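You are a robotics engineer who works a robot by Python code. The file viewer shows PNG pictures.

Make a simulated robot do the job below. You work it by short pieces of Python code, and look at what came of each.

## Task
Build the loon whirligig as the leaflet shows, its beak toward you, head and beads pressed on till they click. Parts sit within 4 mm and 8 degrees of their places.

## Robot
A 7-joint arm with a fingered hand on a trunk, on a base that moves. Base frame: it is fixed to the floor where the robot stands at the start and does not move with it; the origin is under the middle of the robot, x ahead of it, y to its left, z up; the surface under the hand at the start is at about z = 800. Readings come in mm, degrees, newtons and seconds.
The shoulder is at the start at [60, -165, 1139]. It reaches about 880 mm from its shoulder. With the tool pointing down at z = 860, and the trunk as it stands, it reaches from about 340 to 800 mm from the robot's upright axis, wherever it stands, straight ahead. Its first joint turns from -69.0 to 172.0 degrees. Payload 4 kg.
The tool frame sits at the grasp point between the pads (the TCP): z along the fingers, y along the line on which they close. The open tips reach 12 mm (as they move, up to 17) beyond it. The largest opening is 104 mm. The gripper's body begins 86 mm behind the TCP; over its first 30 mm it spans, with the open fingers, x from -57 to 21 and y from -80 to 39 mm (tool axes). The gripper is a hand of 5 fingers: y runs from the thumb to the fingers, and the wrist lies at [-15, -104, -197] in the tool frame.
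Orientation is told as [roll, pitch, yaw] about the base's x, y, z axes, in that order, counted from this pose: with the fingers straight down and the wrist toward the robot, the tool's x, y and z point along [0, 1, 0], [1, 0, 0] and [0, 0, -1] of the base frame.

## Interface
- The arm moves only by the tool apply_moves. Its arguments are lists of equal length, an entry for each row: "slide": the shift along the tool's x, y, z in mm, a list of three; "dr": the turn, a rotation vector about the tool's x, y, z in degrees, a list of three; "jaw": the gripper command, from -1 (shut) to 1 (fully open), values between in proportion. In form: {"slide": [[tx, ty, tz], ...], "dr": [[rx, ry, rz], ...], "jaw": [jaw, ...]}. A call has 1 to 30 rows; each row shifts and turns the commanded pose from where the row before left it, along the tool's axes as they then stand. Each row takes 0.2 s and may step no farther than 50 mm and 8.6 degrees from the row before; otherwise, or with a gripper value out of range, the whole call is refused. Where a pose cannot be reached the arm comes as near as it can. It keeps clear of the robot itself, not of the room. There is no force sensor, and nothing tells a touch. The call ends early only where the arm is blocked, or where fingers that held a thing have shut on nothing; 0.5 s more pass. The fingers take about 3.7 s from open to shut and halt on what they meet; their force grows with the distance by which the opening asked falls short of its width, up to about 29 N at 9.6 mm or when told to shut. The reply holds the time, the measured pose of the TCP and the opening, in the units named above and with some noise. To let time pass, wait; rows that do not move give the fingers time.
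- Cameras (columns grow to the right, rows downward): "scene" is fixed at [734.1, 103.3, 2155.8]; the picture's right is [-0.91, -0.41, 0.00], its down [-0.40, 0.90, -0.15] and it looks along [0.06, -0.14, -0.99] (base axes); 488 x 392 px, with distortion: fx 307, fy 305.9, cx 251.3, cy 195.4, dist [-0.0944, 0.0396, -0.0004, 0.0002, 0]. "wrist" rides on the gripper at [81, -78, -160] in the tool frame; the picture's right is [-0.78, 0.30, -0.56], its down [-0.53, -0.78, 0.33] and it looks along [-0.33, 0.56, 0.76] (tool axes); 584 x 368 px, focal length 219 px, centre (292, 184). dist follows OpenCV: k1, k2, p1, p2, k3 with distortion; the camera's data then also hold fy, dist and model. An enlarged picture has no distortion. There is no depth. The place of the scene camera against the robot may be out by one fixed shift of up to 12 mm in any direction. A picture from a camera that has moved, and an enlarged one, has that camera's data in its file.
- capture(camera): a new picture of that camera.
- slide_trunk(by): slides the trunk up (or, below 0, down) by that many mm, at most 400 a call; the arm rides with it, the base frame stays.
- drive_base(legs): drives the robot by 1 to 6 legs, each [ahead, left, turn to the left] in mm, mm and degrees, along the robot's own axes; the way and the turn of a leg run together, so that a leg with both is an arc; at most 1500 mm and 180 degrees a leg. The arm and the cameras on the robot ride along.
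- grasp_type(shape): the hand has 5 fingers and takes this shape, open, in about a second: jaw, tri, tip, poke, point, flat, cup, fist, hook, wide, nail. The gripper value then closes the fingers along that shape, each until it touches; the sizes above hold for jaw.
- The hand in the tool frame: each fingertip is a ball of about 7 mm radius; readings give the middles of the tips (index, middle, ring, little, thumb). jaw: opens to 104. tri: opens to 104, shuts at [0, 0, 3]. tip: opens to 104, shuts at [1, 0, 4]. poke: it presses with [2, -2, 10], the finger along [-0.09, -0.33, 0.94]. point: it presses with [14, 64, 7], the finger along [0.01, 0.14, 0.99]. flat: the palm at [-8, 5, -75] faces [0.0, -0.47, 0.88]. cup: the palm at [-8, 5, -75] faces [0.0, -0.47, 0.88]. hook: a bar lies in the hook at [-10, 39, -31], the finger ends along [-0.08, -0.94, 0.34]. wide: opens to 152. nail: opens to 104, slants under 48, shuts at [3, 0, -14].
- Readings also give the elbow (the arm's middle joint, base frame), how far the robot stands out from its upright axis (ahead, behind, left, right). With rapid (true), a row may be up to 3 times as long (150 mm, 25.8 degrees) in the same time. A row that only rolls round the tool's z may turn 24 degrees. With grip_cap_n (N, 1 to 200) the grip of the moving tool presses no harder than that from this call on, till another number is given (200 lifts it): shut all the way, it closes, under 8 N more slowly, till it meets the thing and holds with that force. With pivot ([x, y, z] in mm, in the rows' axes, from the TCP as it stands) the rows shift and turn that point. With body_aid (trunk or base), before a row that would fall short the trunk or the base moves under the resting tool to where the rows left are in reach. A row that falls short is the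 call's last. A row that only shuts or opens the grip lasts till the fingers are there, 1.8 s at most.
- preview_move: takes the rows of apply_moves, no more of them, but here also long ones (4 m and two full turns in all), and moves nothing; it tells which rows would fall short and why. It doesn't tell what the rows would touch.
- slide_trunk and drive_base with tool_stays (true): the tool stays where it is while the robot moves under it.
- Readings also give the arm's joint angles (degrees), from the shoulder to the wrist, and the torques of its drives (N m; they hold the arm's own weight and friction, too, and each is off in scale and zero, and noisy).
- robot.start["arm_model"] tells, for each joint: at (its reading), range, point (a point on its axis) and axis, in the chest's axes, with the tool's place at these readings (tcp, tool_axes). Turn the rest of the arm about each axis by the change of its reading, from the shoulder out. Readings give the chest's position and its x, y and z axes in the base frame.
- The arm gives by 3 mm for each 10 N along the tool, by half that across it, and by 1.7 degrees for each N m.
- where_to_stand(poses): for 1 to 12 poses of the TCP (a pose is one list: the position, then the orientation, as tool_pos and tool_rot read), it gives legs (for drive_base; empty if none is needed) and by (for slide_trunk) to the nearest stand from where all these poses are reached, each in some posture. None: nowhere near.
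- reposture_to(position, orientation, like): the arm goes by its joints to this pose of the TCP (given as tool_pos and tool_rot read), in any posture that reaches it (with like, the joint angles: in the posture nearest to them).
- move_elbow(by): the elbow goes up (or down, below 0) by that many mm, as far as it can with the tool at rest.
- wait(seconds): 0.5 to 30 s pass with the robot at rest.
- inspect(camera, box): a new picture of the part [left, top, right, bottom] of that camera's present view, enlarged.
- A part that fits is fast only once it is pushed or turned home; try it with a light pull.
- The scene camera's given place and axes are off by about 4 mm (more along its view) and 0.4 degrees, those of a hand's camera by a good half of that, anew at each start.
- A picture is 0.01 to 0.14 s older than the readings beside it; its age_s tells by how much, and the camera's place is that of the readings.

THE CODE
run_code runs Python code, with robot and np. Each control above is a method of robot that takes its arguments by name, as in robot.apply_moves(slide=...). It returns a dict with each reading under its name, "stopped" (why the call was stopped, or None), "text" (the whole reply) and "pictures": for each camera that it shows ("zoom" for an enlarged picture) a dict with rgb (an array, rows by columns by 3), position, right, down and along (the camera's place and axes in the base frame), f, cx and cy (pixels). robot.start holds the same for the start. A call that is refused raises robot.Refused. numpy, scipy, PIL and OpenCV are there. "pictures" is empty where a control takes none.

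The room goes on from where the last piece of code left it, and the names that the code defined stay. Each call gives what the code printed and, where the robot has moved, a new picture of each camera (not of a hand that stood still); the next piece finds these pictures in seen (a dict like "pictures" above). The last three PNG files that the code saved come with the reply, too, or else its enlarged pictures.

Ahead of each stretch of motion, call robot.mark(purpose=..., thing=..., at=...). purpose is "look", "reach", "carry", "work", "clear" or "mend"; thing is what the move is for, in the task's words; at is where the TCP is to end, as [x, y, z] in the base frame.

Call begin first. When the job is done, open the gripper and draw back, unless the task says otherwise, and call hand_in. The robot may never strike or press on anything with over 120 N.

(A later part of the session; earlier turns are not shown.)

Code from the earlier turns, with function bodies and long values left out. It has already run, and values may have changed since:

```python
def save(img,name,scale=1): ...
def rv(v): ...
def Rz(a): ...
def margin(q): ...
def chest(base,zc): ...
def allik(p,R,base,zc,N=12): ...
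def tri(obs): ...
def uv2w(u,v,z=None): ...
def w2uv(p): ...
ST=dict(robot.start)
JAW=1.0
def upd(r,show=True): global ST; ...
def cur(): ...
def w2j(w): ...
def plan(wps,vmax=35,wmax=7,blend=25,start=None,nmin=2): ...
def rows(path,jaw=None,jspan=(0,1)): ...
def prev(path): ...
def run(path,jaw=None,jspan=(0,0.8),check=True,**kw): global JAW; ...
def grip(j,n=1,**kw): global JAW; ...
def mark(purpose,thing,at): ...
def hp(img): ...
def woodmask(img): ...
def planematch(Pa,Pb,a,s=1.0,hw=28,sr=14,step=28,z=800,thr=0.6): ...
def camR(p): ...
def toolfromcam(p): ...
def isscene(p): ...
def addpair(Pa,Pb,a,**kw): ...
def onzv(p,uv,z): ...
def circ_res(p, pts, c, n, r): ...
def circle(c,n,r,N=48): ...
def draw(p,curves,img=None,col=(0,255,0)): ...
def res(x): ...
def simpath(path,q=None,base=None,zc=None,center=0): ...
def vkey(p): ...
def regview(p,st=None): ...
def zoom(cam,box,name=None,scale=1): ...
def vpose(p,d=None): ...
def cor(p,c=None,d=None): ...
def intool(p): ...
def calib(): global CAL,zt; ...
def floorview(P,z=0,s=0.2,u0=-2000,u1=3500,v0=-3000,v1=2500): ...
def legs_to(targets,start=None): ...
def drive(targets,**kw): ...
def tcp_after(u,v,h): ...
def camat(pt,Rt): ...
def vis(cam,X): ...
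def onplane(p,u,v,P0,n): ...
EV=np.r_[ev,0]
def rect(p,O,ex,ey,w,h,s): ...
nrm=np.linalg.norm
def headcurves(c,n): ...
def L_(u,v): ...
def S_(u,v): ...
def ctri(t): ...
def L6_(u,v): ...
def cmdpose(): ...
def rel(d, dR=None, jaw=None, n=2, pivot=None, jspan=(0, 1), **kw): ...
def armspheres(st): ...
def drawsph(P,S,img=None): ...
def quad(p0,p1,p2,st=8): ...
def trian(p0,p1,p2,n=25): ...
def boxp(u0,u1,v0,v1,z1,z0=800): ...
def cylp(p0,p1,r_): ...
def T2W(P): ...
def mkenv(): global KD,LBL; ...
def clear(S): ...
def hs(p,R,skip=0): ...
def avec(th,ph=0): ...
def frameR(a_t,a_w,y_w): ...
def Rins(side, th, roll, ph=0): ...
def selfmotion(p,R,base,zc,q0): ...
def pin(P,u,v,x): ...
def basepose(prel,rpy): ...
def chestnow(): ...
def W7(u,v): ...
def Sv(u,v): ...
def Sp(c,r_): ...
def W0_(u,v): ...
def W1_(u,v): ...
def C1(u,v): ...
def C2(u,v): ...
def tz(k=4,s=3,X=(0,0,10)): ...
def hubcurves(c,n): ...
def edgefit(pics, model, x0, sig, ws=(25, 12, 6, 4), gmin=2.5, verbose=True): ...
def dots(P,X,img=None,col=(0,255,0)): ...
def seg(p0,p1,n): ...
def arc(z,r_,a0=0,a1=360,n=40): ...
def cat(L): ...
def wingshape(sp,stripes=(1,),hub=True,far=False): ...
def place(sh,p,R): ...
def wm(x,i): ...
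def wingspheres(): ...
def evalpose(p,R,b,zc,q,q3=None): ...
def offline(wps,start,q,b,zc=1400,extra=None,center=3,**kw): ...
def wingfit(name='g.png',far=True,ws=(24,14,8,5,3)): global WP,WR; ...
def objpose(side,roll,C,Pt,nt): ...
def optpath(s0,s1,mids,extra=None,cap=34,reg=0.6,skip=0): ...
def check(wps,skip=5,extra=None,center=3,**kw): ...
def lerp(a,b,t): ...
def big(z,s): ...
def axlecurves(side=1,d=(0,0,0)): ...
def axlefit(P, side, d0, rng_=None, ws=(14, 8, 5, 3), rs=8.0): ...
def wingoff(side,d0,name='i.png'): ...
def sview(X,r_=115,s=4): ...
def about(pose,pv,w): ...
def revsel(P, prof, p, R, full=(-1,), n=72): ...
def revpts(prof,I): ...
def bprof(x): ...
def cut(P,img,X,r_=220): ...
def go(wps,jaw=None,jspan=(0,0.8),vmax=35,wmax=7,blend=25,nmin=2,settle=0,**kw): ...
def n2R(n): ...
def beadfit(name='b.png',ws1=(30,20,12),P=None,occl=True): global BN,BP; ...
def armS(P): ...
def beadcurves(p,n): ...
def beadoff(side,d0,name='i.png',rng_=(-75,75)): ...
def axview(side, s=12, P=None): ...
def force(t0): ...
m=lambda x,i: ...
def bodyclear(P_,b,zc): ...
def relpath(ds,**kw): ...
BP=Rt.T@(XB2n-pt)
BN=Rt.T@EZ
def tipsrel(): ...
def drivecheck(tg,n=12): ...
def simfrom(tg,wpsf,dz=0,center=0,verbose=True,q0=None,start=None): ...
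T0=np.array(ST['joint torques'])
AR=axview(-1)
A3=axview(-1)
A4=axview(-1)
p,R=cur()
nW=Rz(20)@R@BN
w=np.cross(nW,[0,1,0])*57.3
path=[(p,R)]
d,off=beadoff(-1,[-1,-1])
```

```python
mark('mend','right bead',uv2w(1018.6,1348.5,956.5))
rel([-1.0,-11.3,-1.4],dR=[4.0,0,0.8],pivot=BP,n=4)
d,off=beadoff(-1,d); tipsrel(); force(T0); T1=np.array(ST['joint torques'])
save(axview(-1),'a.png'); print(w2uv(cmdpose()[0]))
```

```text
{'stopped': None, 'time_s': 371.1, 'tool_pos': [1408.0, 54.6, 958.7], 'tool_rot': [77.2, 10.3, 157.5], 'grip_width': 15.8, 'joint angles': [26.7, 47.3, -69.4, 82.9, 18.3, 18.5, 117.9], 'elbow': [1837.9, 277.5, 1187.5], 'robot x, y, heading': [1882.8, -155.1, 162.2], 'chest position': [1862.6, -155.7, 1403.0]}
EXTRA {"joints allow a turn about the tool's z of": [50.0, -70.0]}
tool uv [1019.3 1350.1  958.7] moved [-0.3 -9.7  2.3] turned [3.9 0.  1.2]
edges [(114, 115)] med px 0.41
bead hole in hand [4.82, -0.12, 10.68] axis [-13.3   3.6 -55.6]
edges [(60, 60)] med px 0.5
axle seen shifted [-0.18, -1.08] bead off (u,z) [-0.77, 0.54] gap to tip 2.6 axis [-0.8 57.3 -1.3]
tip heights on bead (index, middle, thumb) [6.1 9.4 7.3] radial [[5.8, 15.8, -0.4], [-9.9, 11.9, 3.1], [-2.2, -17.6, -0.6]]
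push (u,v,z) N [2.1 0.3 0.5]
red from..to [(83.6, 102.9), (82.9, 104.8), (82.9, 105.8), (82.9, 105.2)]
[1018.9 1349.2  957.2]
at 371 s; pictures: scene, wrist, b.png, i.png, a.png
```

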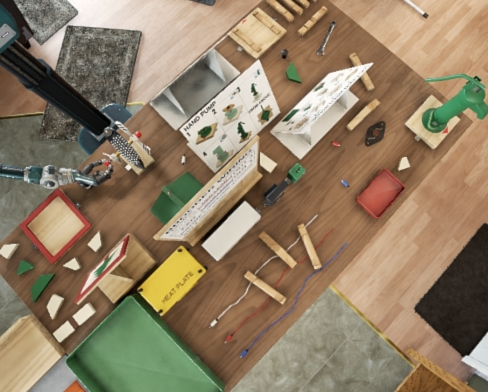

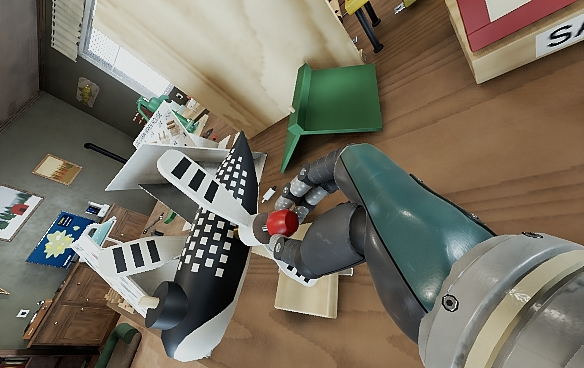

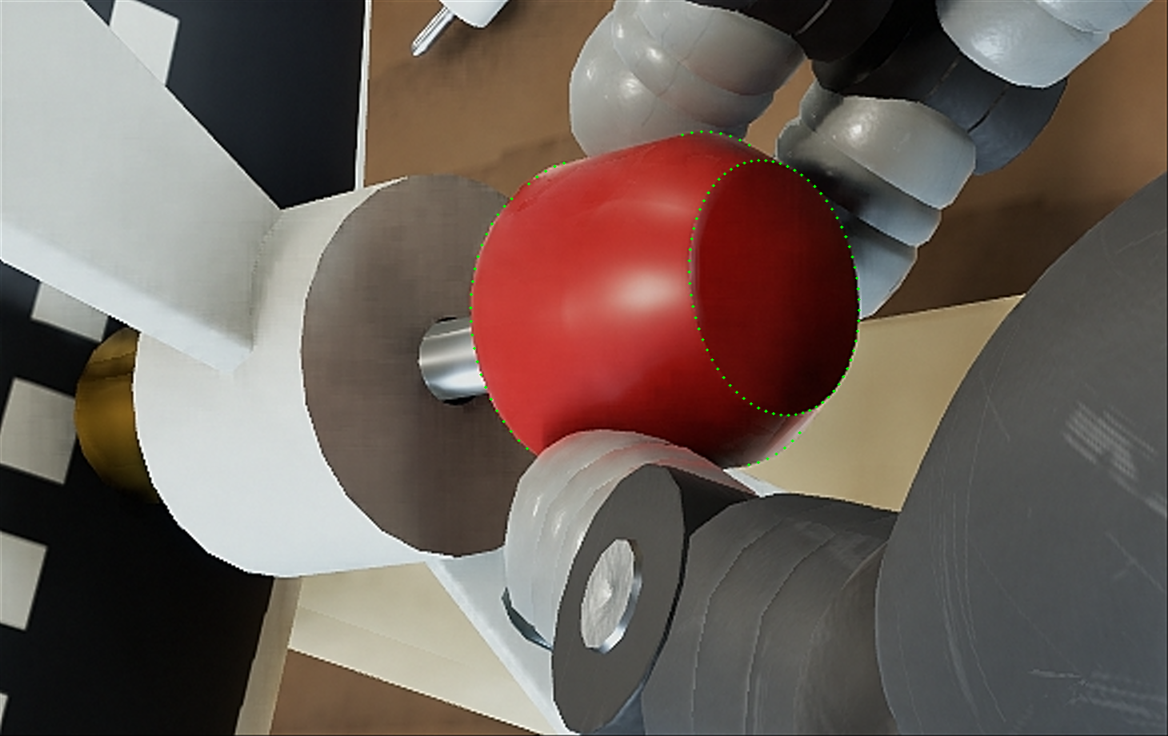

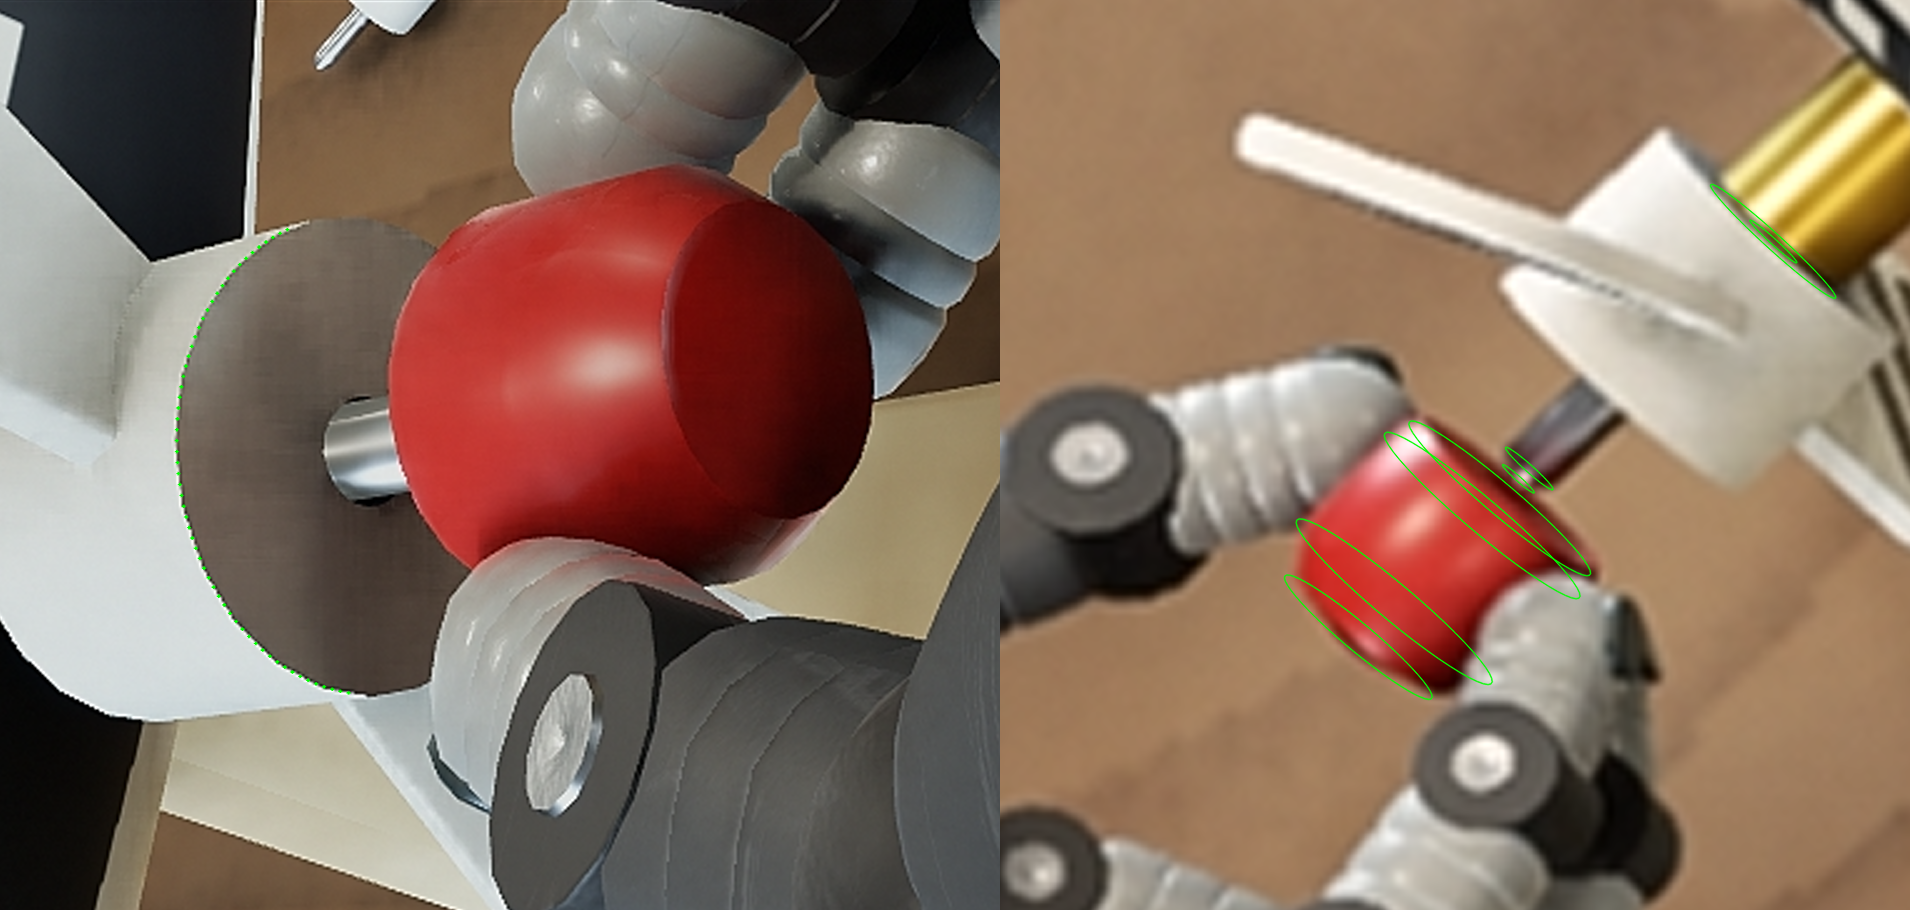

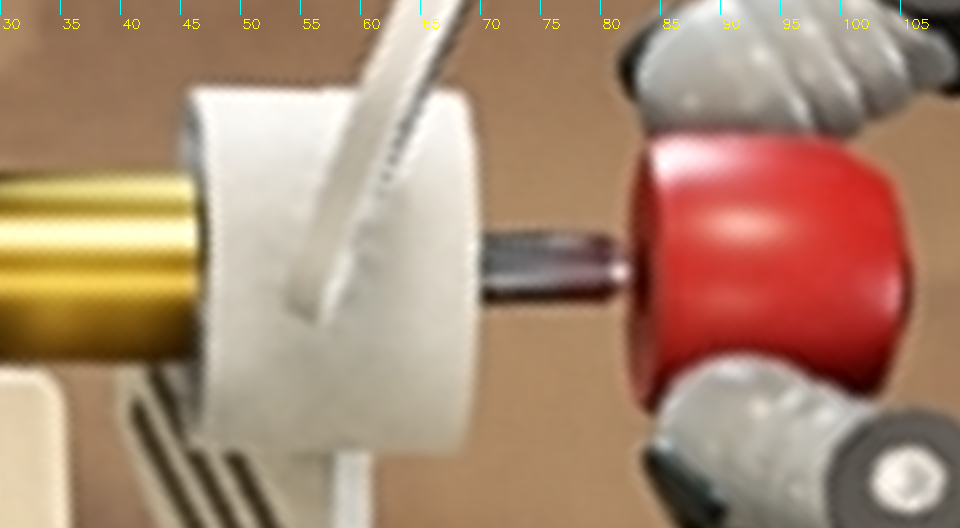

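```python
mark('work','right bead',uv2w(1019.5,1337.5,957))
relpath([[0.6,-1,-0.25],[0.1,-2.5,-0.1],[0,-3,0],[0,-3,0],[0,-2.2,0]])
d,off=beadoff(-1,d,rng_=(-55,55)); tipsrel(); force(T0); force(T1)
save(axview(-1),'a.png'); print(w2uv(cmdpose()[0]))
```

```text
{'stopped': None, 'time_s': 372.6, 'tool_pos': [1404.1, 42.4, 958.2], 'tool_rot': [77.2, 10.3, 157.5], 'grip_width': 17.8, 'joint angles': [26.2, 46.0, -68.8, 83.3, 18.3, 17.2, 117.0], 'elbow': [1835.9, 275.3, 1183.3], 'robot x, y, heading': [1882.8, -155.1, 162.2], 'chest position': [1862.7, -155.7, 1403.0]}
EXTRA {"joints allow a turn about the tool's z of": [50.0, -70.0]}
tool uv [1019.8 1337.3  958.2] moved [  0.5 -12.8  -0.5]
edges [(112, 115)] med px 0.38
bead hole in hand [4.56, -0.47, 10.43] axis [-12.8   3.4 -55.7]
edges [(60, 60)] med px 0.45
axle seen shifted [-0.72, 0.08] bead off (u,z) [0.08, -0.74] gap to tip -9.6 axis [-0.7 57.3 -0.8]
tip heights on bead (index, middle, thumb) [ 5.8 10.3  7.7] radial [[6.0, 15.2, -0.5], [-9.9, 12.9, 3.0], [-3.3, -16.6, -0.2]]
push (u,v,z) N [ 2.7 -0.3 -1.7]
push (u,v,z) N [ 0.6 -0.6 -2.2]
red from..to [(72.2, 92.4), (71.9, 93.5), (72.9, 94.0), (73.0, 93.6)]
[1019.8 1337.7  956.8]
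at 373 s; pictures: scene, wrist, b.png, i.png, a.png
```

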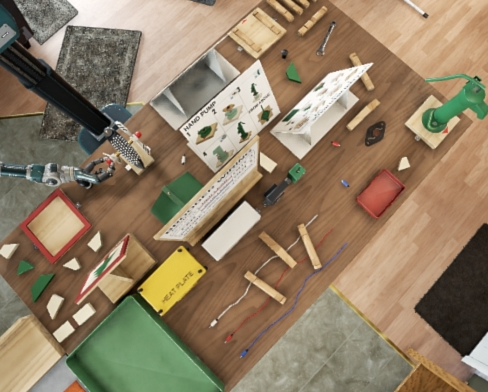

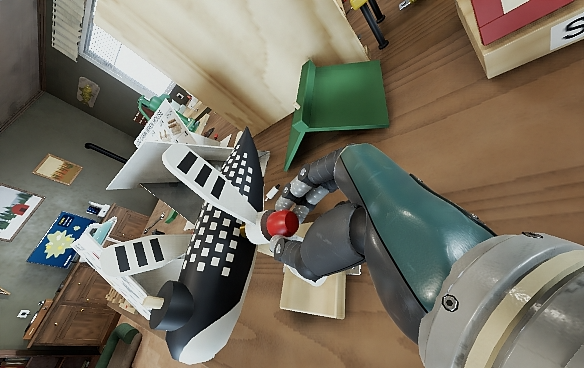

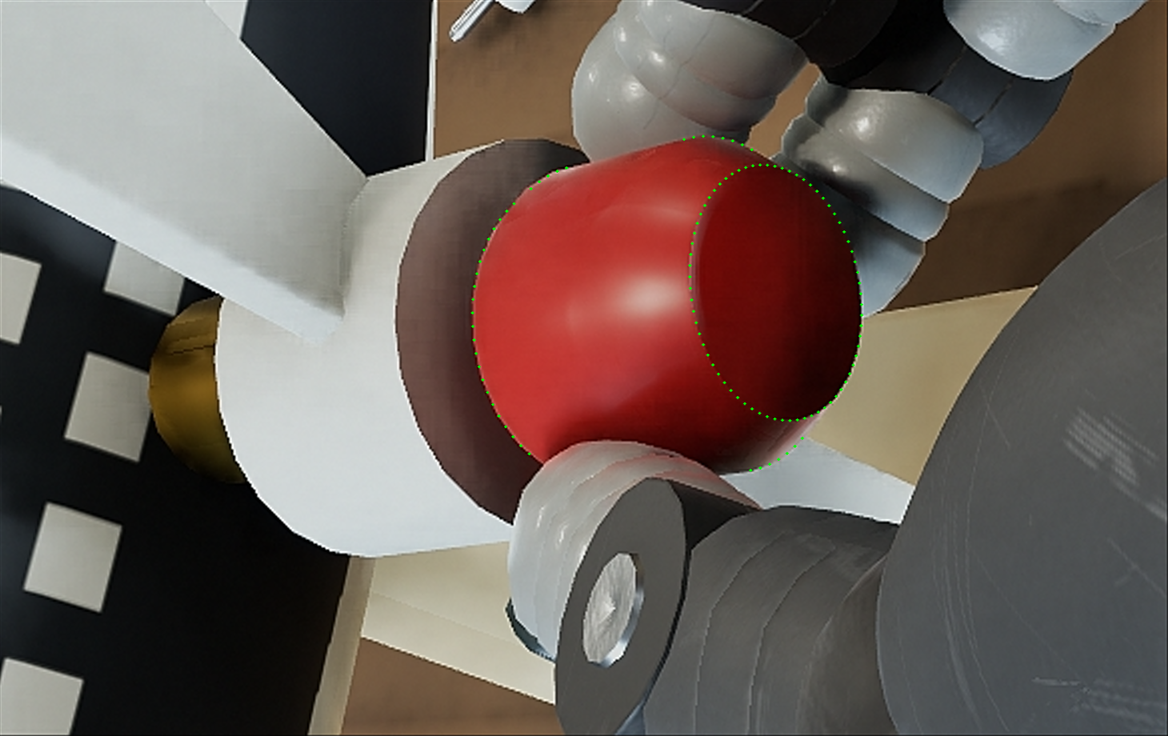

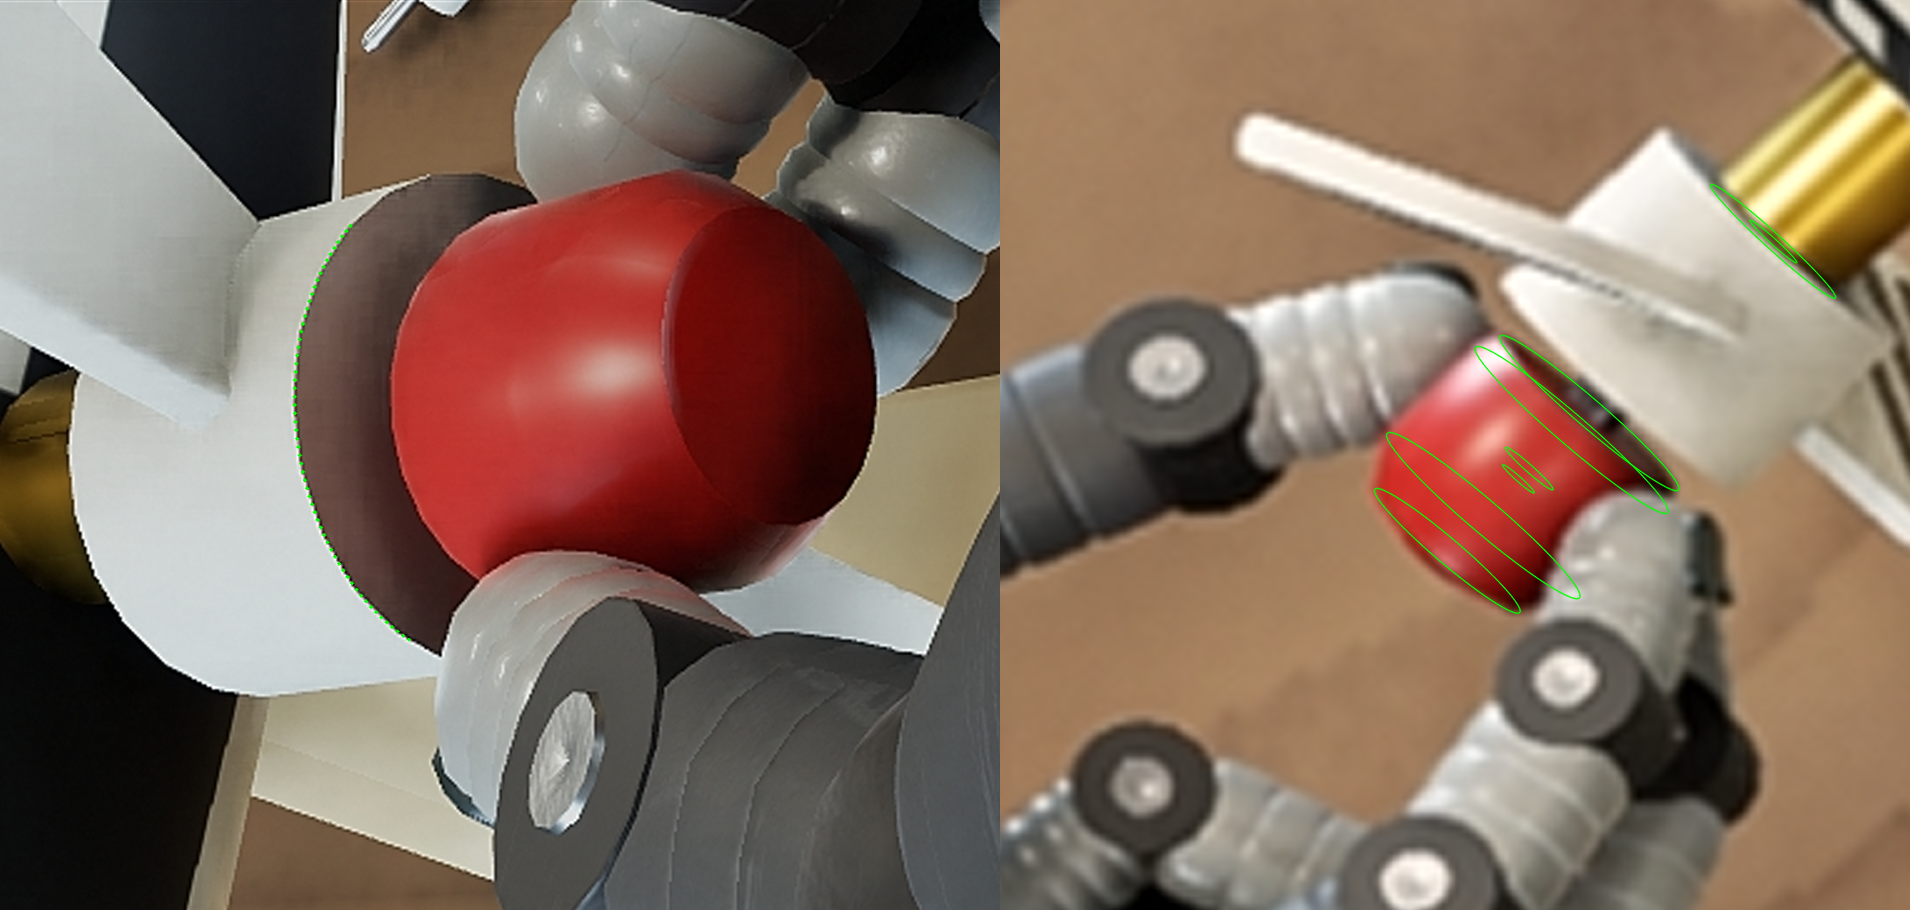

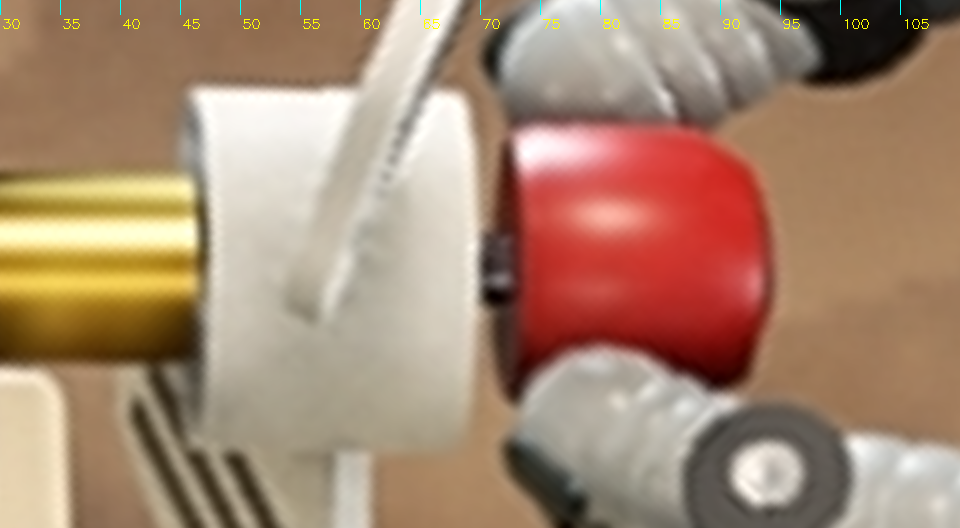

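```python
p,R=cur(); BPn=np.array([0.3,0.3,3.6])-12*BN; dlt=R@(BP-BPn); print(BPn,Rz(20)@dlt)
print(w2j(30),JAW)
mark('mend','right bead',p-EV*1.3+dlt)
relpath([[0,-1.3,0]])
grip(w2j(30))
print(ST['grip_width'])
A5=axview(-1); save(A5,'a.png')
```

```text
[ 3.  -0.4 15.3] [-0.2  4.4  2.6]
-0.42307692307692313 -1.0
{'stopped': None, 'time_s': 373.2, 'tool_pos': [1404.5, 42.2, 956.8], 'tool_rot': [77.2, 10.3, 157.4], 'grip_width': 15.9, 'joint angles': [26.1, 46.0, -68.7, 83.5, 18.4, 16.8, 116.9], 'elbow': [1837.6, 273.6, 1184.2], 'robot x, y, heading': [1882.8, -155.1, 162.2], 'chest position': [1862.7, -155.6, 1403.0]}
EXTRA {"joints allow a turn about the tool's z of": [50.0, -70.0]}
tool uv [1020.2 1337.2  956.8] moved [ 0.4 -0.1 -1.4]
{'stopped': None, 'time_s': 374.7, 'tool_pos': [1404.3, 41.9, 956.8], 'tool_rot': [77.2, 10.3, 157.4], 'grip_width': 30.2, 'joint angles': [26.1, 46.0, -68.7, 83.5, 18.4, 16.8, 116.9], 'elbow': [1834.2, 276.5, 1182.9], 'robot x, y, heading': [1882.8, -155.1, 162.2], 'chest position': [1862.6, -155.8, 1403.0]}
EXTRA {"joints allow a turn about the tool's z of": [50.0, -70.0]}
[[9.5, 22.3, 4.2], [-7.6, 21.7, 4.1], [-25.4, -5.3, -57.0], [-37.4, -7.6, -63.4], [0.7, -23.0, 3.3]]
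30.2
red from..to [(79.3, 91.0), (70.8, 92.1), (71.4, 92.8), (71.4, 92.2)]
at 375 s; pictures: scene, wrist, a.png
```

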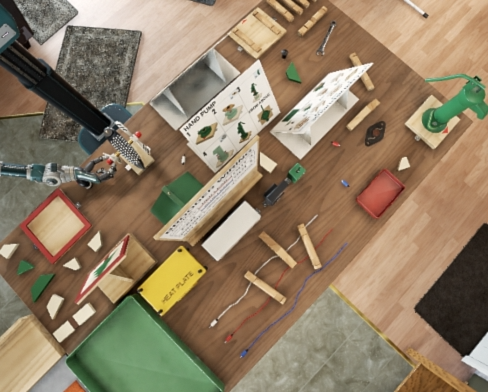

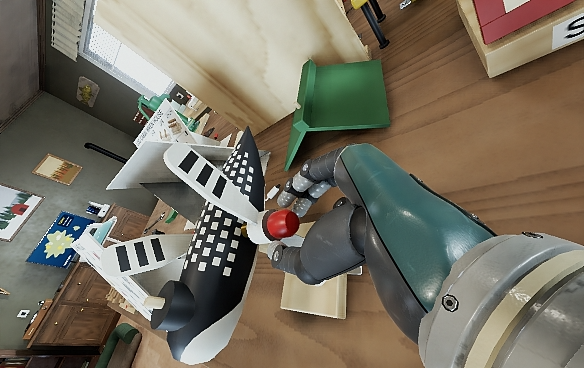

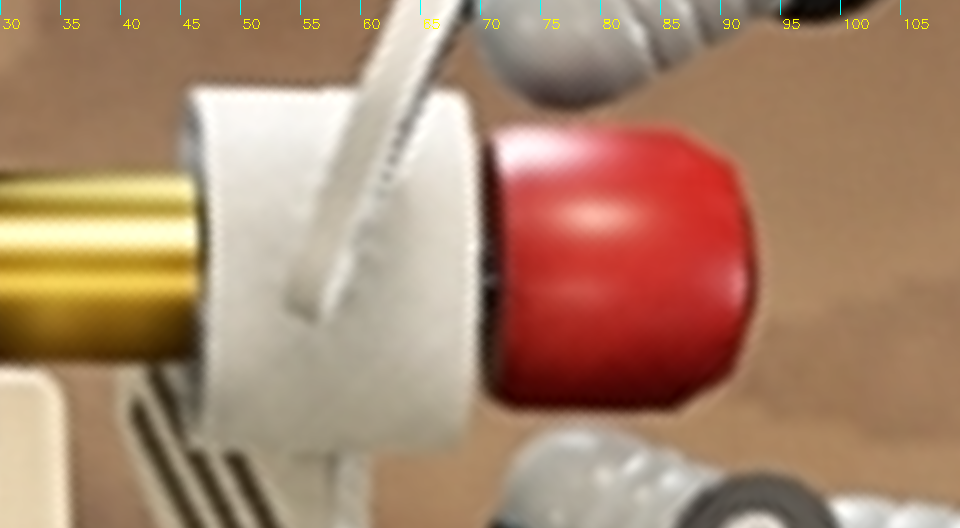

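```python
mark('work','right bead',uv2w(1019.6,1339,959.2))
relpath([[-0.1,2.5,1.1],[-0.1,2.5,1.1]])
grip(-1,grip_cap_n=12)
beadfit(); tipsrel(); T2=np.array(ST['joint torques']); force(T1)
A6=axview(-1); save(A6,'a.png'); print(w2uv(cmdpose()[0]), Rz(20)@cur()[1]@BN*57.3)
```

```text
{'stopped': None, 'time_s': 375.5, 'tool_pos': [1405.4, 46.8, 958.7], 'tool_rot': [77.2, 10.3, 157.3], 'grip_width': 30.2, 'joint angles': [26.3, 46.7, -68.9, 83.8, 18.5, 17.2, 117.2], 'elbow': [1836.7, 277.5, 1183.9], 'robot x, y, heading': [1882.8, -155.1, 162.2], 'chest position': [1862.8, -155.6, 1403.0]}
EXTRA {"joints allow a turn about the tool's z of": [50.0, -70.0]}
tool uv [1019.5 1341.9  958.7] moved [-0.6  5.   1.9]
{'stopped': None, 'time_s': 377.0, 'tool_pos': [1404.9, 46.6, 958.7], 'tool_rot': [77.2, 10.3, 157.4], 'grip_width': 16.4, 'joint angles': [26.3, 46.7, -68.8, 83.7, 18.5, 17.2, 117.2], 'elbow': [1836.7, 277.5, 1183.9], 'robot x, y, heading': [1882.8, -155.0, 162.2], 'chest position': [1862.5, -155.5, 1403.0]}
EXTRA {"joints allow a turn about the tool's z of": [50.0, -70.0]}
[[9.0, 13.9, 6.2], [-9.2, 12.9, 3.3], [-25.0, -6.4, -59.8], [-36.0, -7.1, -66.1], [-0.7, -17.2, 2.8]]
edges [(83, 121)] med px 0.9
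bead hole in hand [5.76, 1.12, 10.84] axis [-11.1  -6.2 -55.9]
tip heights on bead (index, middle, thumb) [ 2.5  9.  11.1] radial [[3.7, 13.1, -2.2], [-13.2, 12.8, 1.2], [-4.3, -17.1, 2.8]]
push (u,v,z) N [-0.5 -1.5 -2.1]
red from..to [(79.2, 91.4), (70.8, 92.3), (71.5, 92.8), (71.1, 92.2)]
[1019.6 1341.7  959. ] [ 8.4 56.6  2.6]
at 377 s; pictures: scene, wrist, b.png, a.png
```

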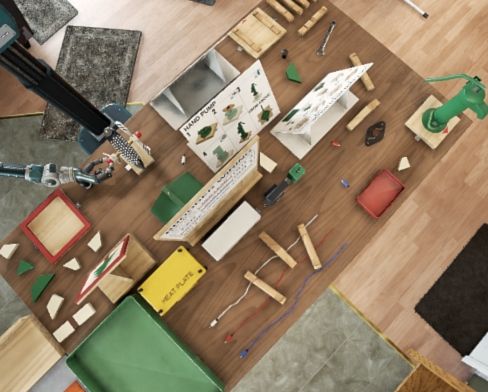

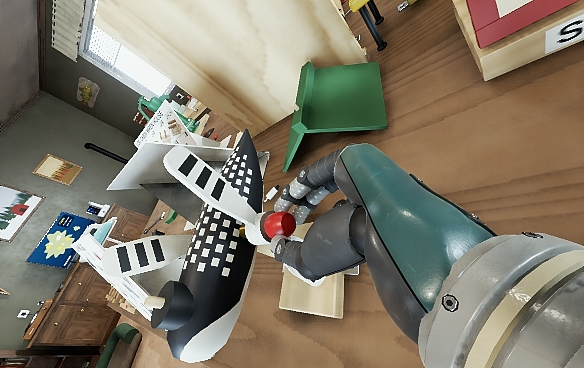

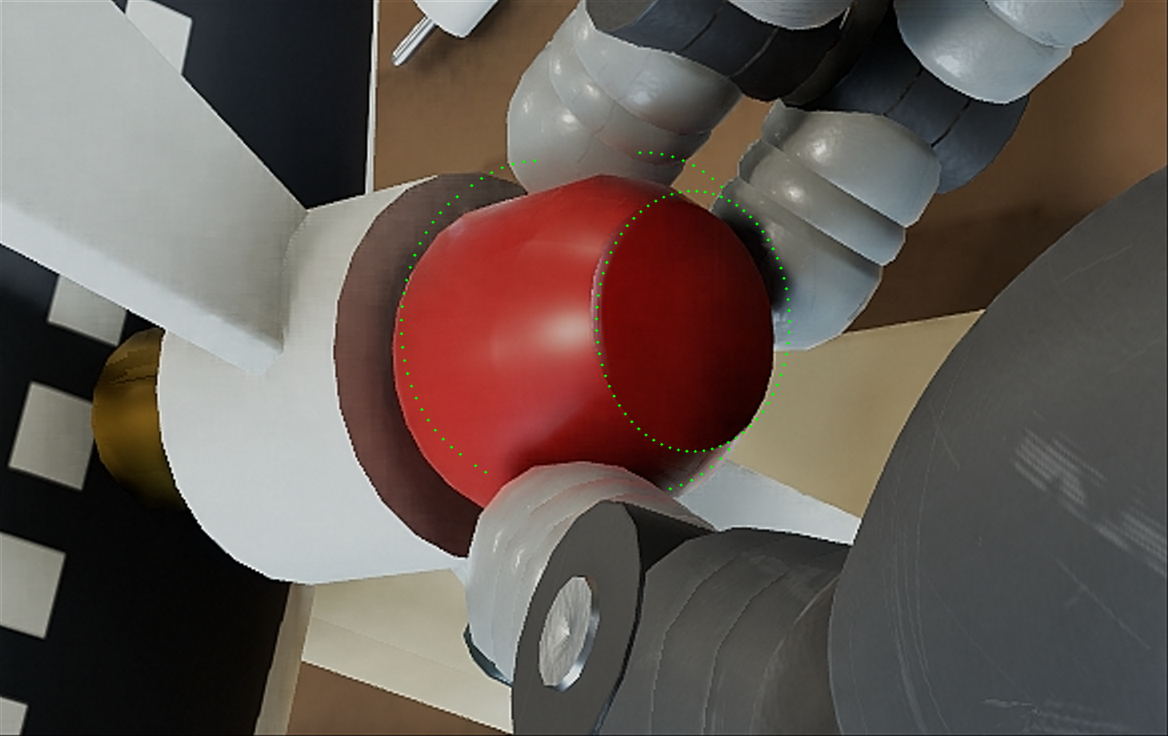

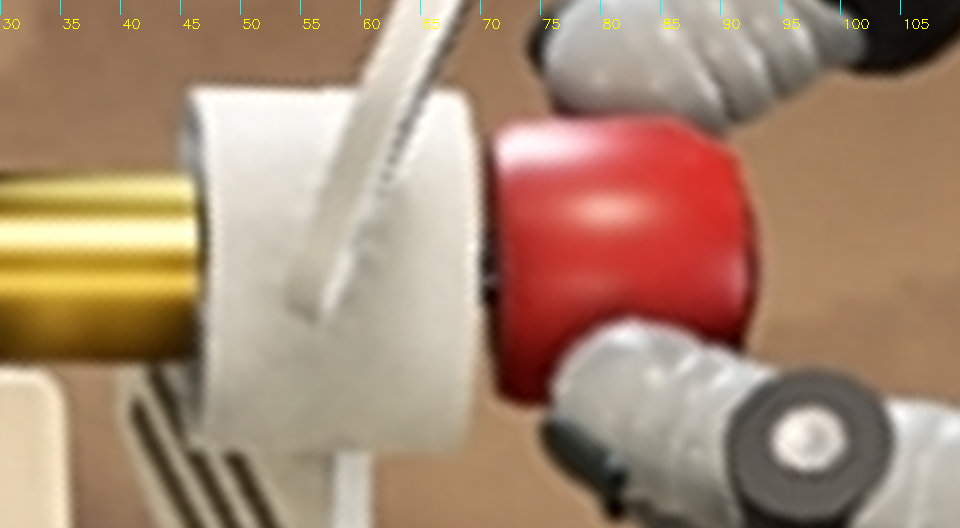

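```python
BP=np.array([3.3,-0.6,15.6]); BN=np.array([-12,2,-56.]); BN/=nrm(BN); beadfit(); tipsrel(); print(Rz(20)@cur()[1]@BN*57.3)
relpath([[-0.2,0,-0.3],[-0.1,-1,-0.2],[0,-2,0],[0,-2,0],[0,-2,0],[0,-1,0]],grip_cap_n=28)
force(T1); force(T2); beadfit(); tipsrel(); print(Rz(20)@cur()[1]@BN*57.3)
A7=axview(-1); save(np.vstack([A6,A7]),'a.png'); print(w2uv(cmdpose()[0]))
```

```text
edges [(113, 117)] med px 0.34
bead hole in hand [3.6, -0.26, 15.48] axis [ -9.5   2.1 -56.5]
tip heights on bead (index, middle, thumb) [ 8.8 14.6 12.6] radial [[6.9, 13.8, -0.6], [-10.4, 12.6, 2.2], [-2.2, -17.4, -0.3]]
[-0.1 57.2  2.8]
{'stopped': None, 'time_s': 378.4, 'tool_pos': [1404.0, 42.7, 956.9], 'tool_rot': [76.9, 10.3, 157.3], 'grip_width': 12.8, 'joint angles': [26.1, 45.9, -68.6, 83.7, 18.4, 16.3, 116.8], 'elbow': [1835.8, 273.1, 1177.8], 'robot x, y, heading': [1882.9, -154.8, 162.1], 'chest position': [1864.0, -154.8, 1402.5]}
EXTRA {"joints allow a turn about the tool's z of": [50.0, -80.0]}
tool uv [1019.6 1337.5  956.9] moved [ 0.5 -4.  -1.8]
push (u,v,z) N [-1.8 -6.3  3.9]
push (u,v,z) N [-1.3 -4.7  5.9]
edges [(115, 116)] med px 0.34
bead hole in hand [5.04, -0.72, 12.92] axis [ -8.2   6.5 -56.3]
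tip heights on bead (index, middle, thumb) [10.3 13.7  9.9] radial [[5.5, 13.3, 0.7], [-11.6, 8.9, 2.7], [-6.1, -14.8, -0.8]]
[-4.6 57.   3.6]
red from..to [(79.2, 90.2), (70.6, 91.3), (70.6, 92.0), (70.5, 91.4)]
[1019.1 1333.1  958.2]
at 378 s; pictures: scene, wrist, b.png, a.png
```

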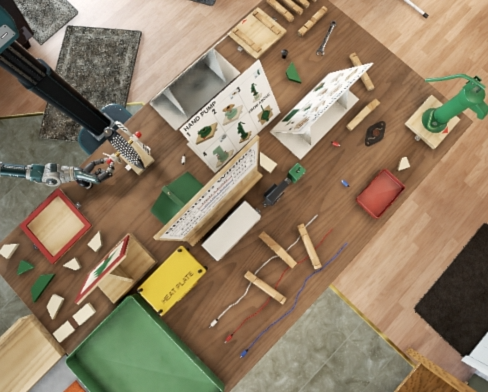

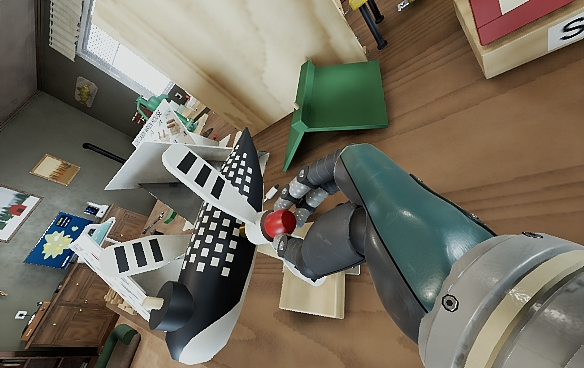

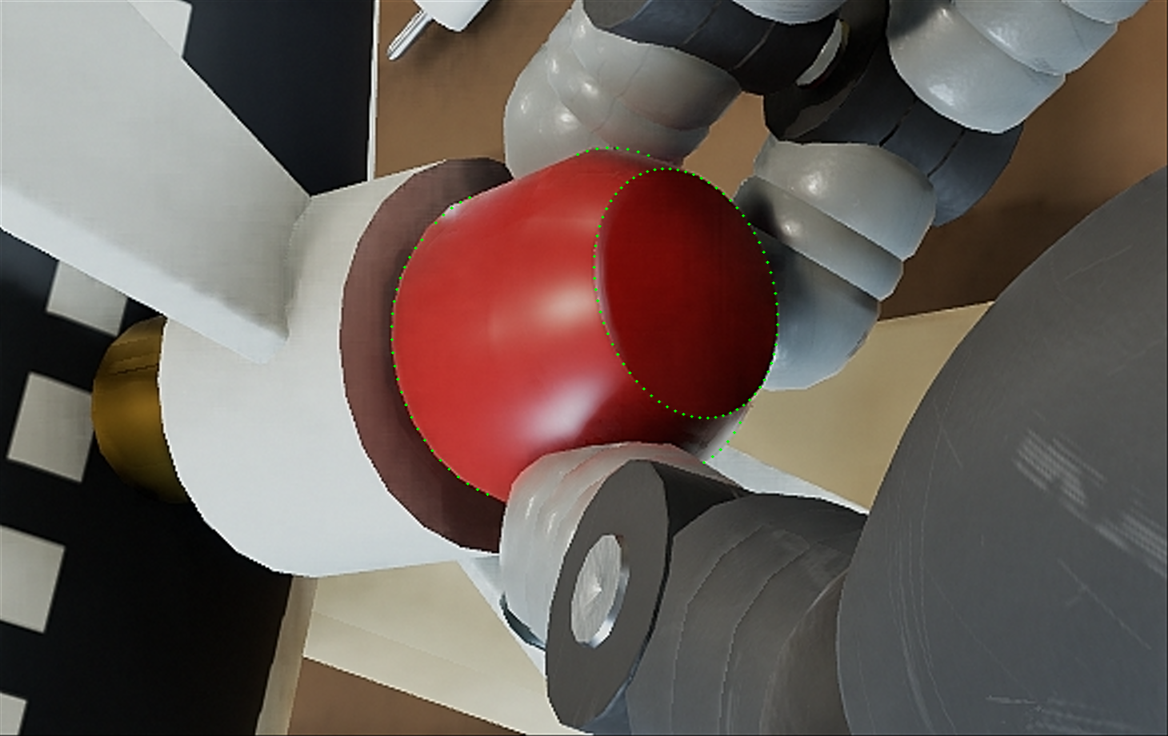

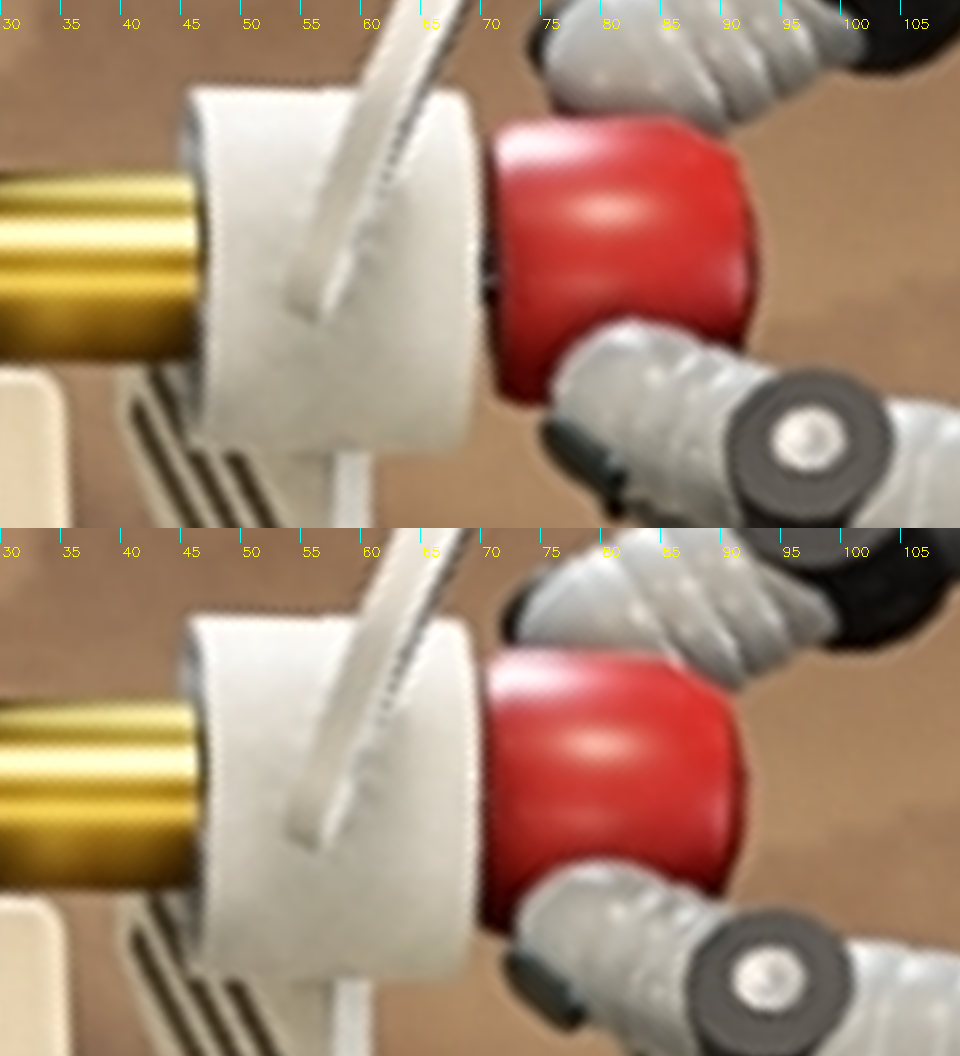

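```python
relpath([[0.1,-2,0.1],[0.1,-2,0.1],[0,-2,0],[0,-2,0]])
force(T1); force(T2); beadfit(); tipsrel(); print(Rz(20)@cur()[1]@BN*57.3)
A8=axview(-1); save(np.vstack([A7,A8]),'a.png'); print(w2uv(cmdpose()[0]))
```

```text
{'stopped': None, 'time_s': 379.6, 'tool_pos': [1402.6, 41.6, 955.6], 'tool_rot': [77.0, 10.3, 156.8], 'grip_width': 12.5, 'joint angles': [25.8, 45.3, -68.1, 83.8, 18.5, 15.4, 116.2], 'elbow': [1833.9, 271.8, 1178.4], 'robot x, y, heading': [1882.9, -154.7, 162.1], 'chest position': [1866.0, -151.9, 1403.4]}
EXTRA {"joints allow a turn about the tool's z of": [50.0, -80.0]}
tool uv [1018.7 1336.   955.6] moved [-0.9 -1.5 -1.3]
push (u,v,z) N [ -0.5 -11.7   4.4]
push (u,v,z) N [  0.  -10.2   6.5]
edges [(114, 115)] med px 0.4
bead hole in hand [5.39, -0.63, 10.58] axis [-10.2   4.5 -56.2]
tip heights on bead (index, middle, thumb) [ 7.3 13.2  8.3] radial [[2.5, 15.5, 0.8], [-13.8, 7.7, 3.1], [-6.4, -14.4, 0.0]]
[-1.7 57.2  1.8]
red from..to [(78.2, 89.8), (70.4, 90.8), (70.6, 91.6), (70.4, 90.9)]
[1019.3 1325.1  958.9]
at 380 s; pictures: scene, wrist, b.png, a.png
```

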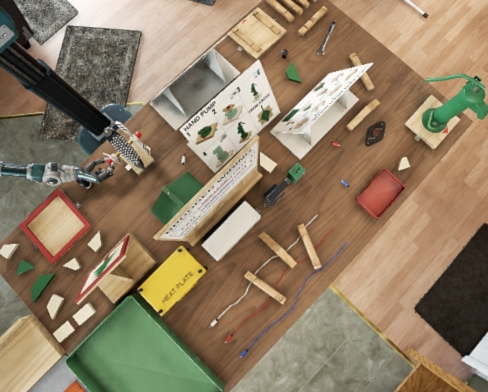

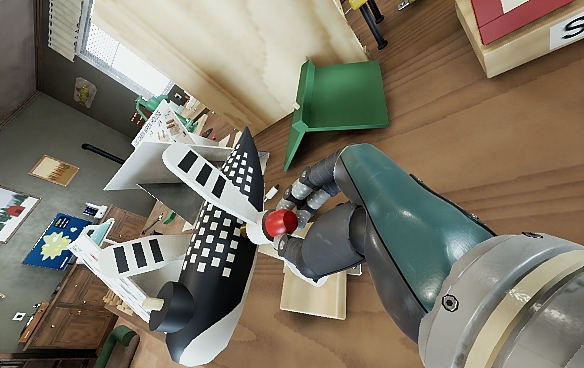

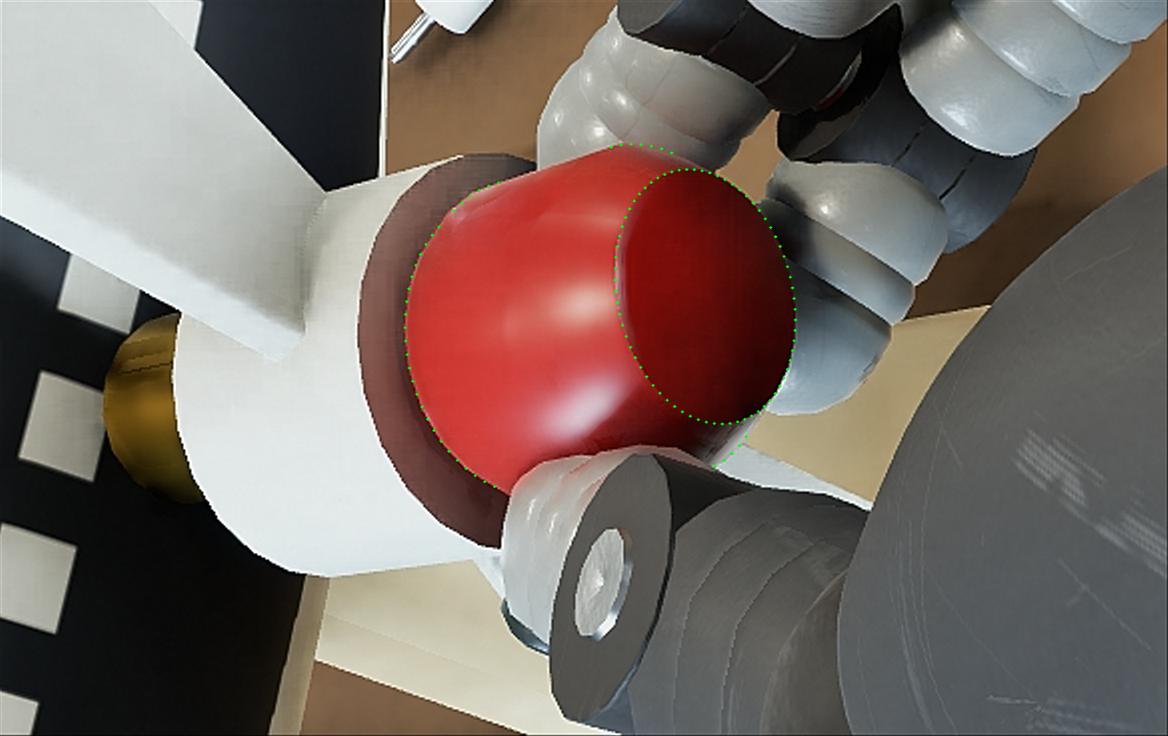

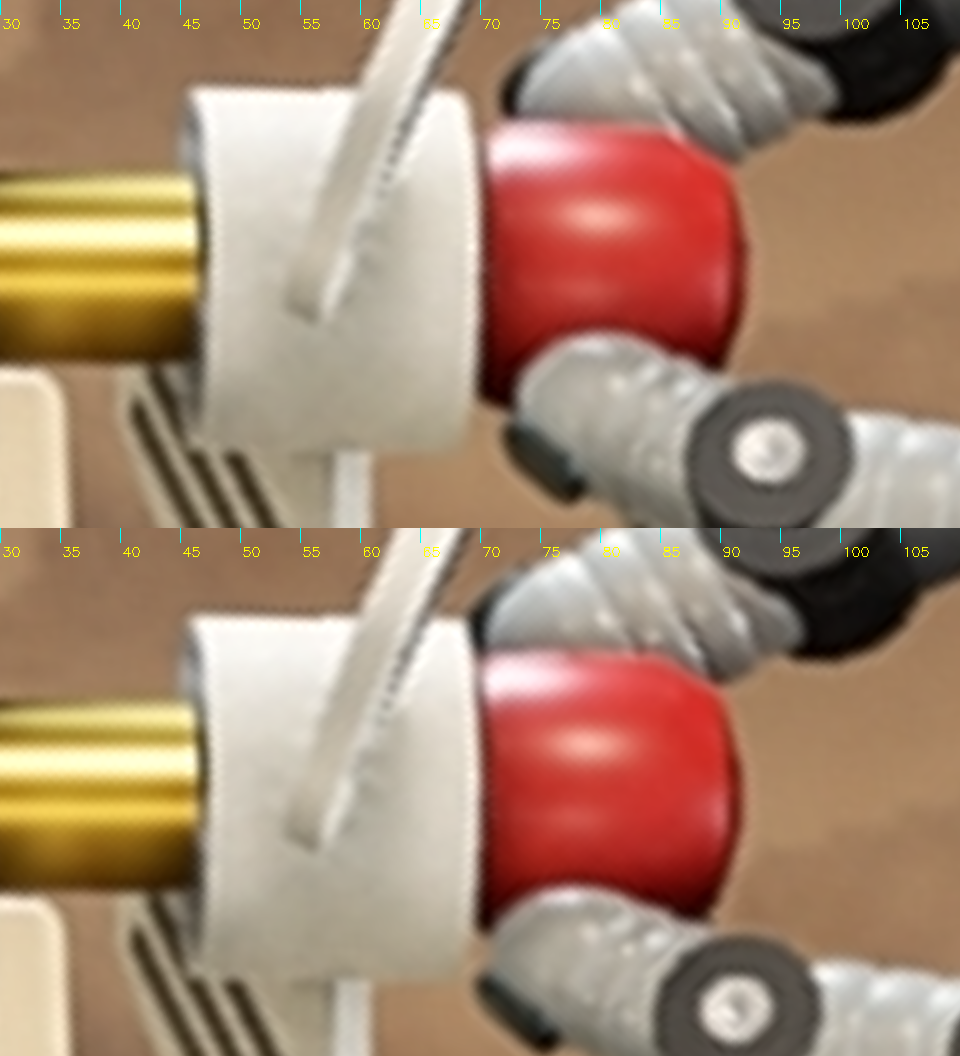

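```python
relpath([[0,3,0],[0,3.5,0],[0,2.5,0]])
relpath([[0,0.5,0],[0,1.5,0],[0,1.5,0],[0,1,0]],grip_cap_n=8)
force(T1); force(T2); beadfit(); tipsrel(); print(Rz(20)@cur()[1]@BN*57.3)
A9=axview(-1); save(np.vstack([A8,A9]),'a.png'); print(w2uv(cmdpose()[0]), 'along',-BP@BN)
```

```text
{'stopped': None, 'time_s': 380.5, 'tool_pos': [1402.9, 41.7, 955.4], 'tool_rot': [76.9, 10.2, 157.1], 'grip_width': 11.6, 'joint angles': [25.9, 45.9, -68.4, 83.8, 18.6, 16.2, 116.4], 'elbow': [1837.0, 271.9, 1183.5], 'robot x, y, heading': [1882.2, -159.0, 162.3], 'chest position': [1863.3, -155.8, 1404.4]}
EXTRA {"joints allow a turn about the tool's z of": [50.0, -70.0]}
tool uv [1018.9 1336.2  955.4] moved [ 0.2  0.2 -0.2]
{'stopped': None, 'time_s': 381.8, 'tool_pos': [1403.0, 42.5, 956.4], 'tool_rot': [77.1, 10.3, 157.4], 'grip_width': 13.9, 'joint angles': [26.2, 46.3, -68.8, 83.6, 18.6, 16.9, 116.8], 'elbow': [1835.4, 275.0, 1180.3], 'robot x, y, heading': [1882.1, -158.8, 162.3], 'chest position': [1861.3, -156.9, 1403.2]}
EXTRA {"joints allow a turn about the tool's z of": [50.0, -70.0]}
tool uv [1018.7 1337.   956.4] moved [-0.2  0.8  1. ]
push (u,v,z) N [-1.4  1.2  8.7]
push (u,v,z) N [-0.9  2.7 10.8]
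edges [(113, 117)] med px 0.43
bead hole in hand [5.05, -0.65, 12.24] axis [-10.1   4.  -56.3]
tip heights on bead (index, middle, thumb) [ 8.7 11.   9. ] radial [[5.6, 15.1, 0.1], [-11.5, 11.5, 2.9], [-4.4, -16.3, -0.4]]
[-1.8 57.2  1.9]
red from..to [(78.2, 89.8), (70.4, 90.8), (70.6, 91.7), (70.4, 90.9)]
[1019.2 1338.8  958.4] along 12.956670653019383
at 382 s; pictures: scene, wrist, b.png, a.png
```

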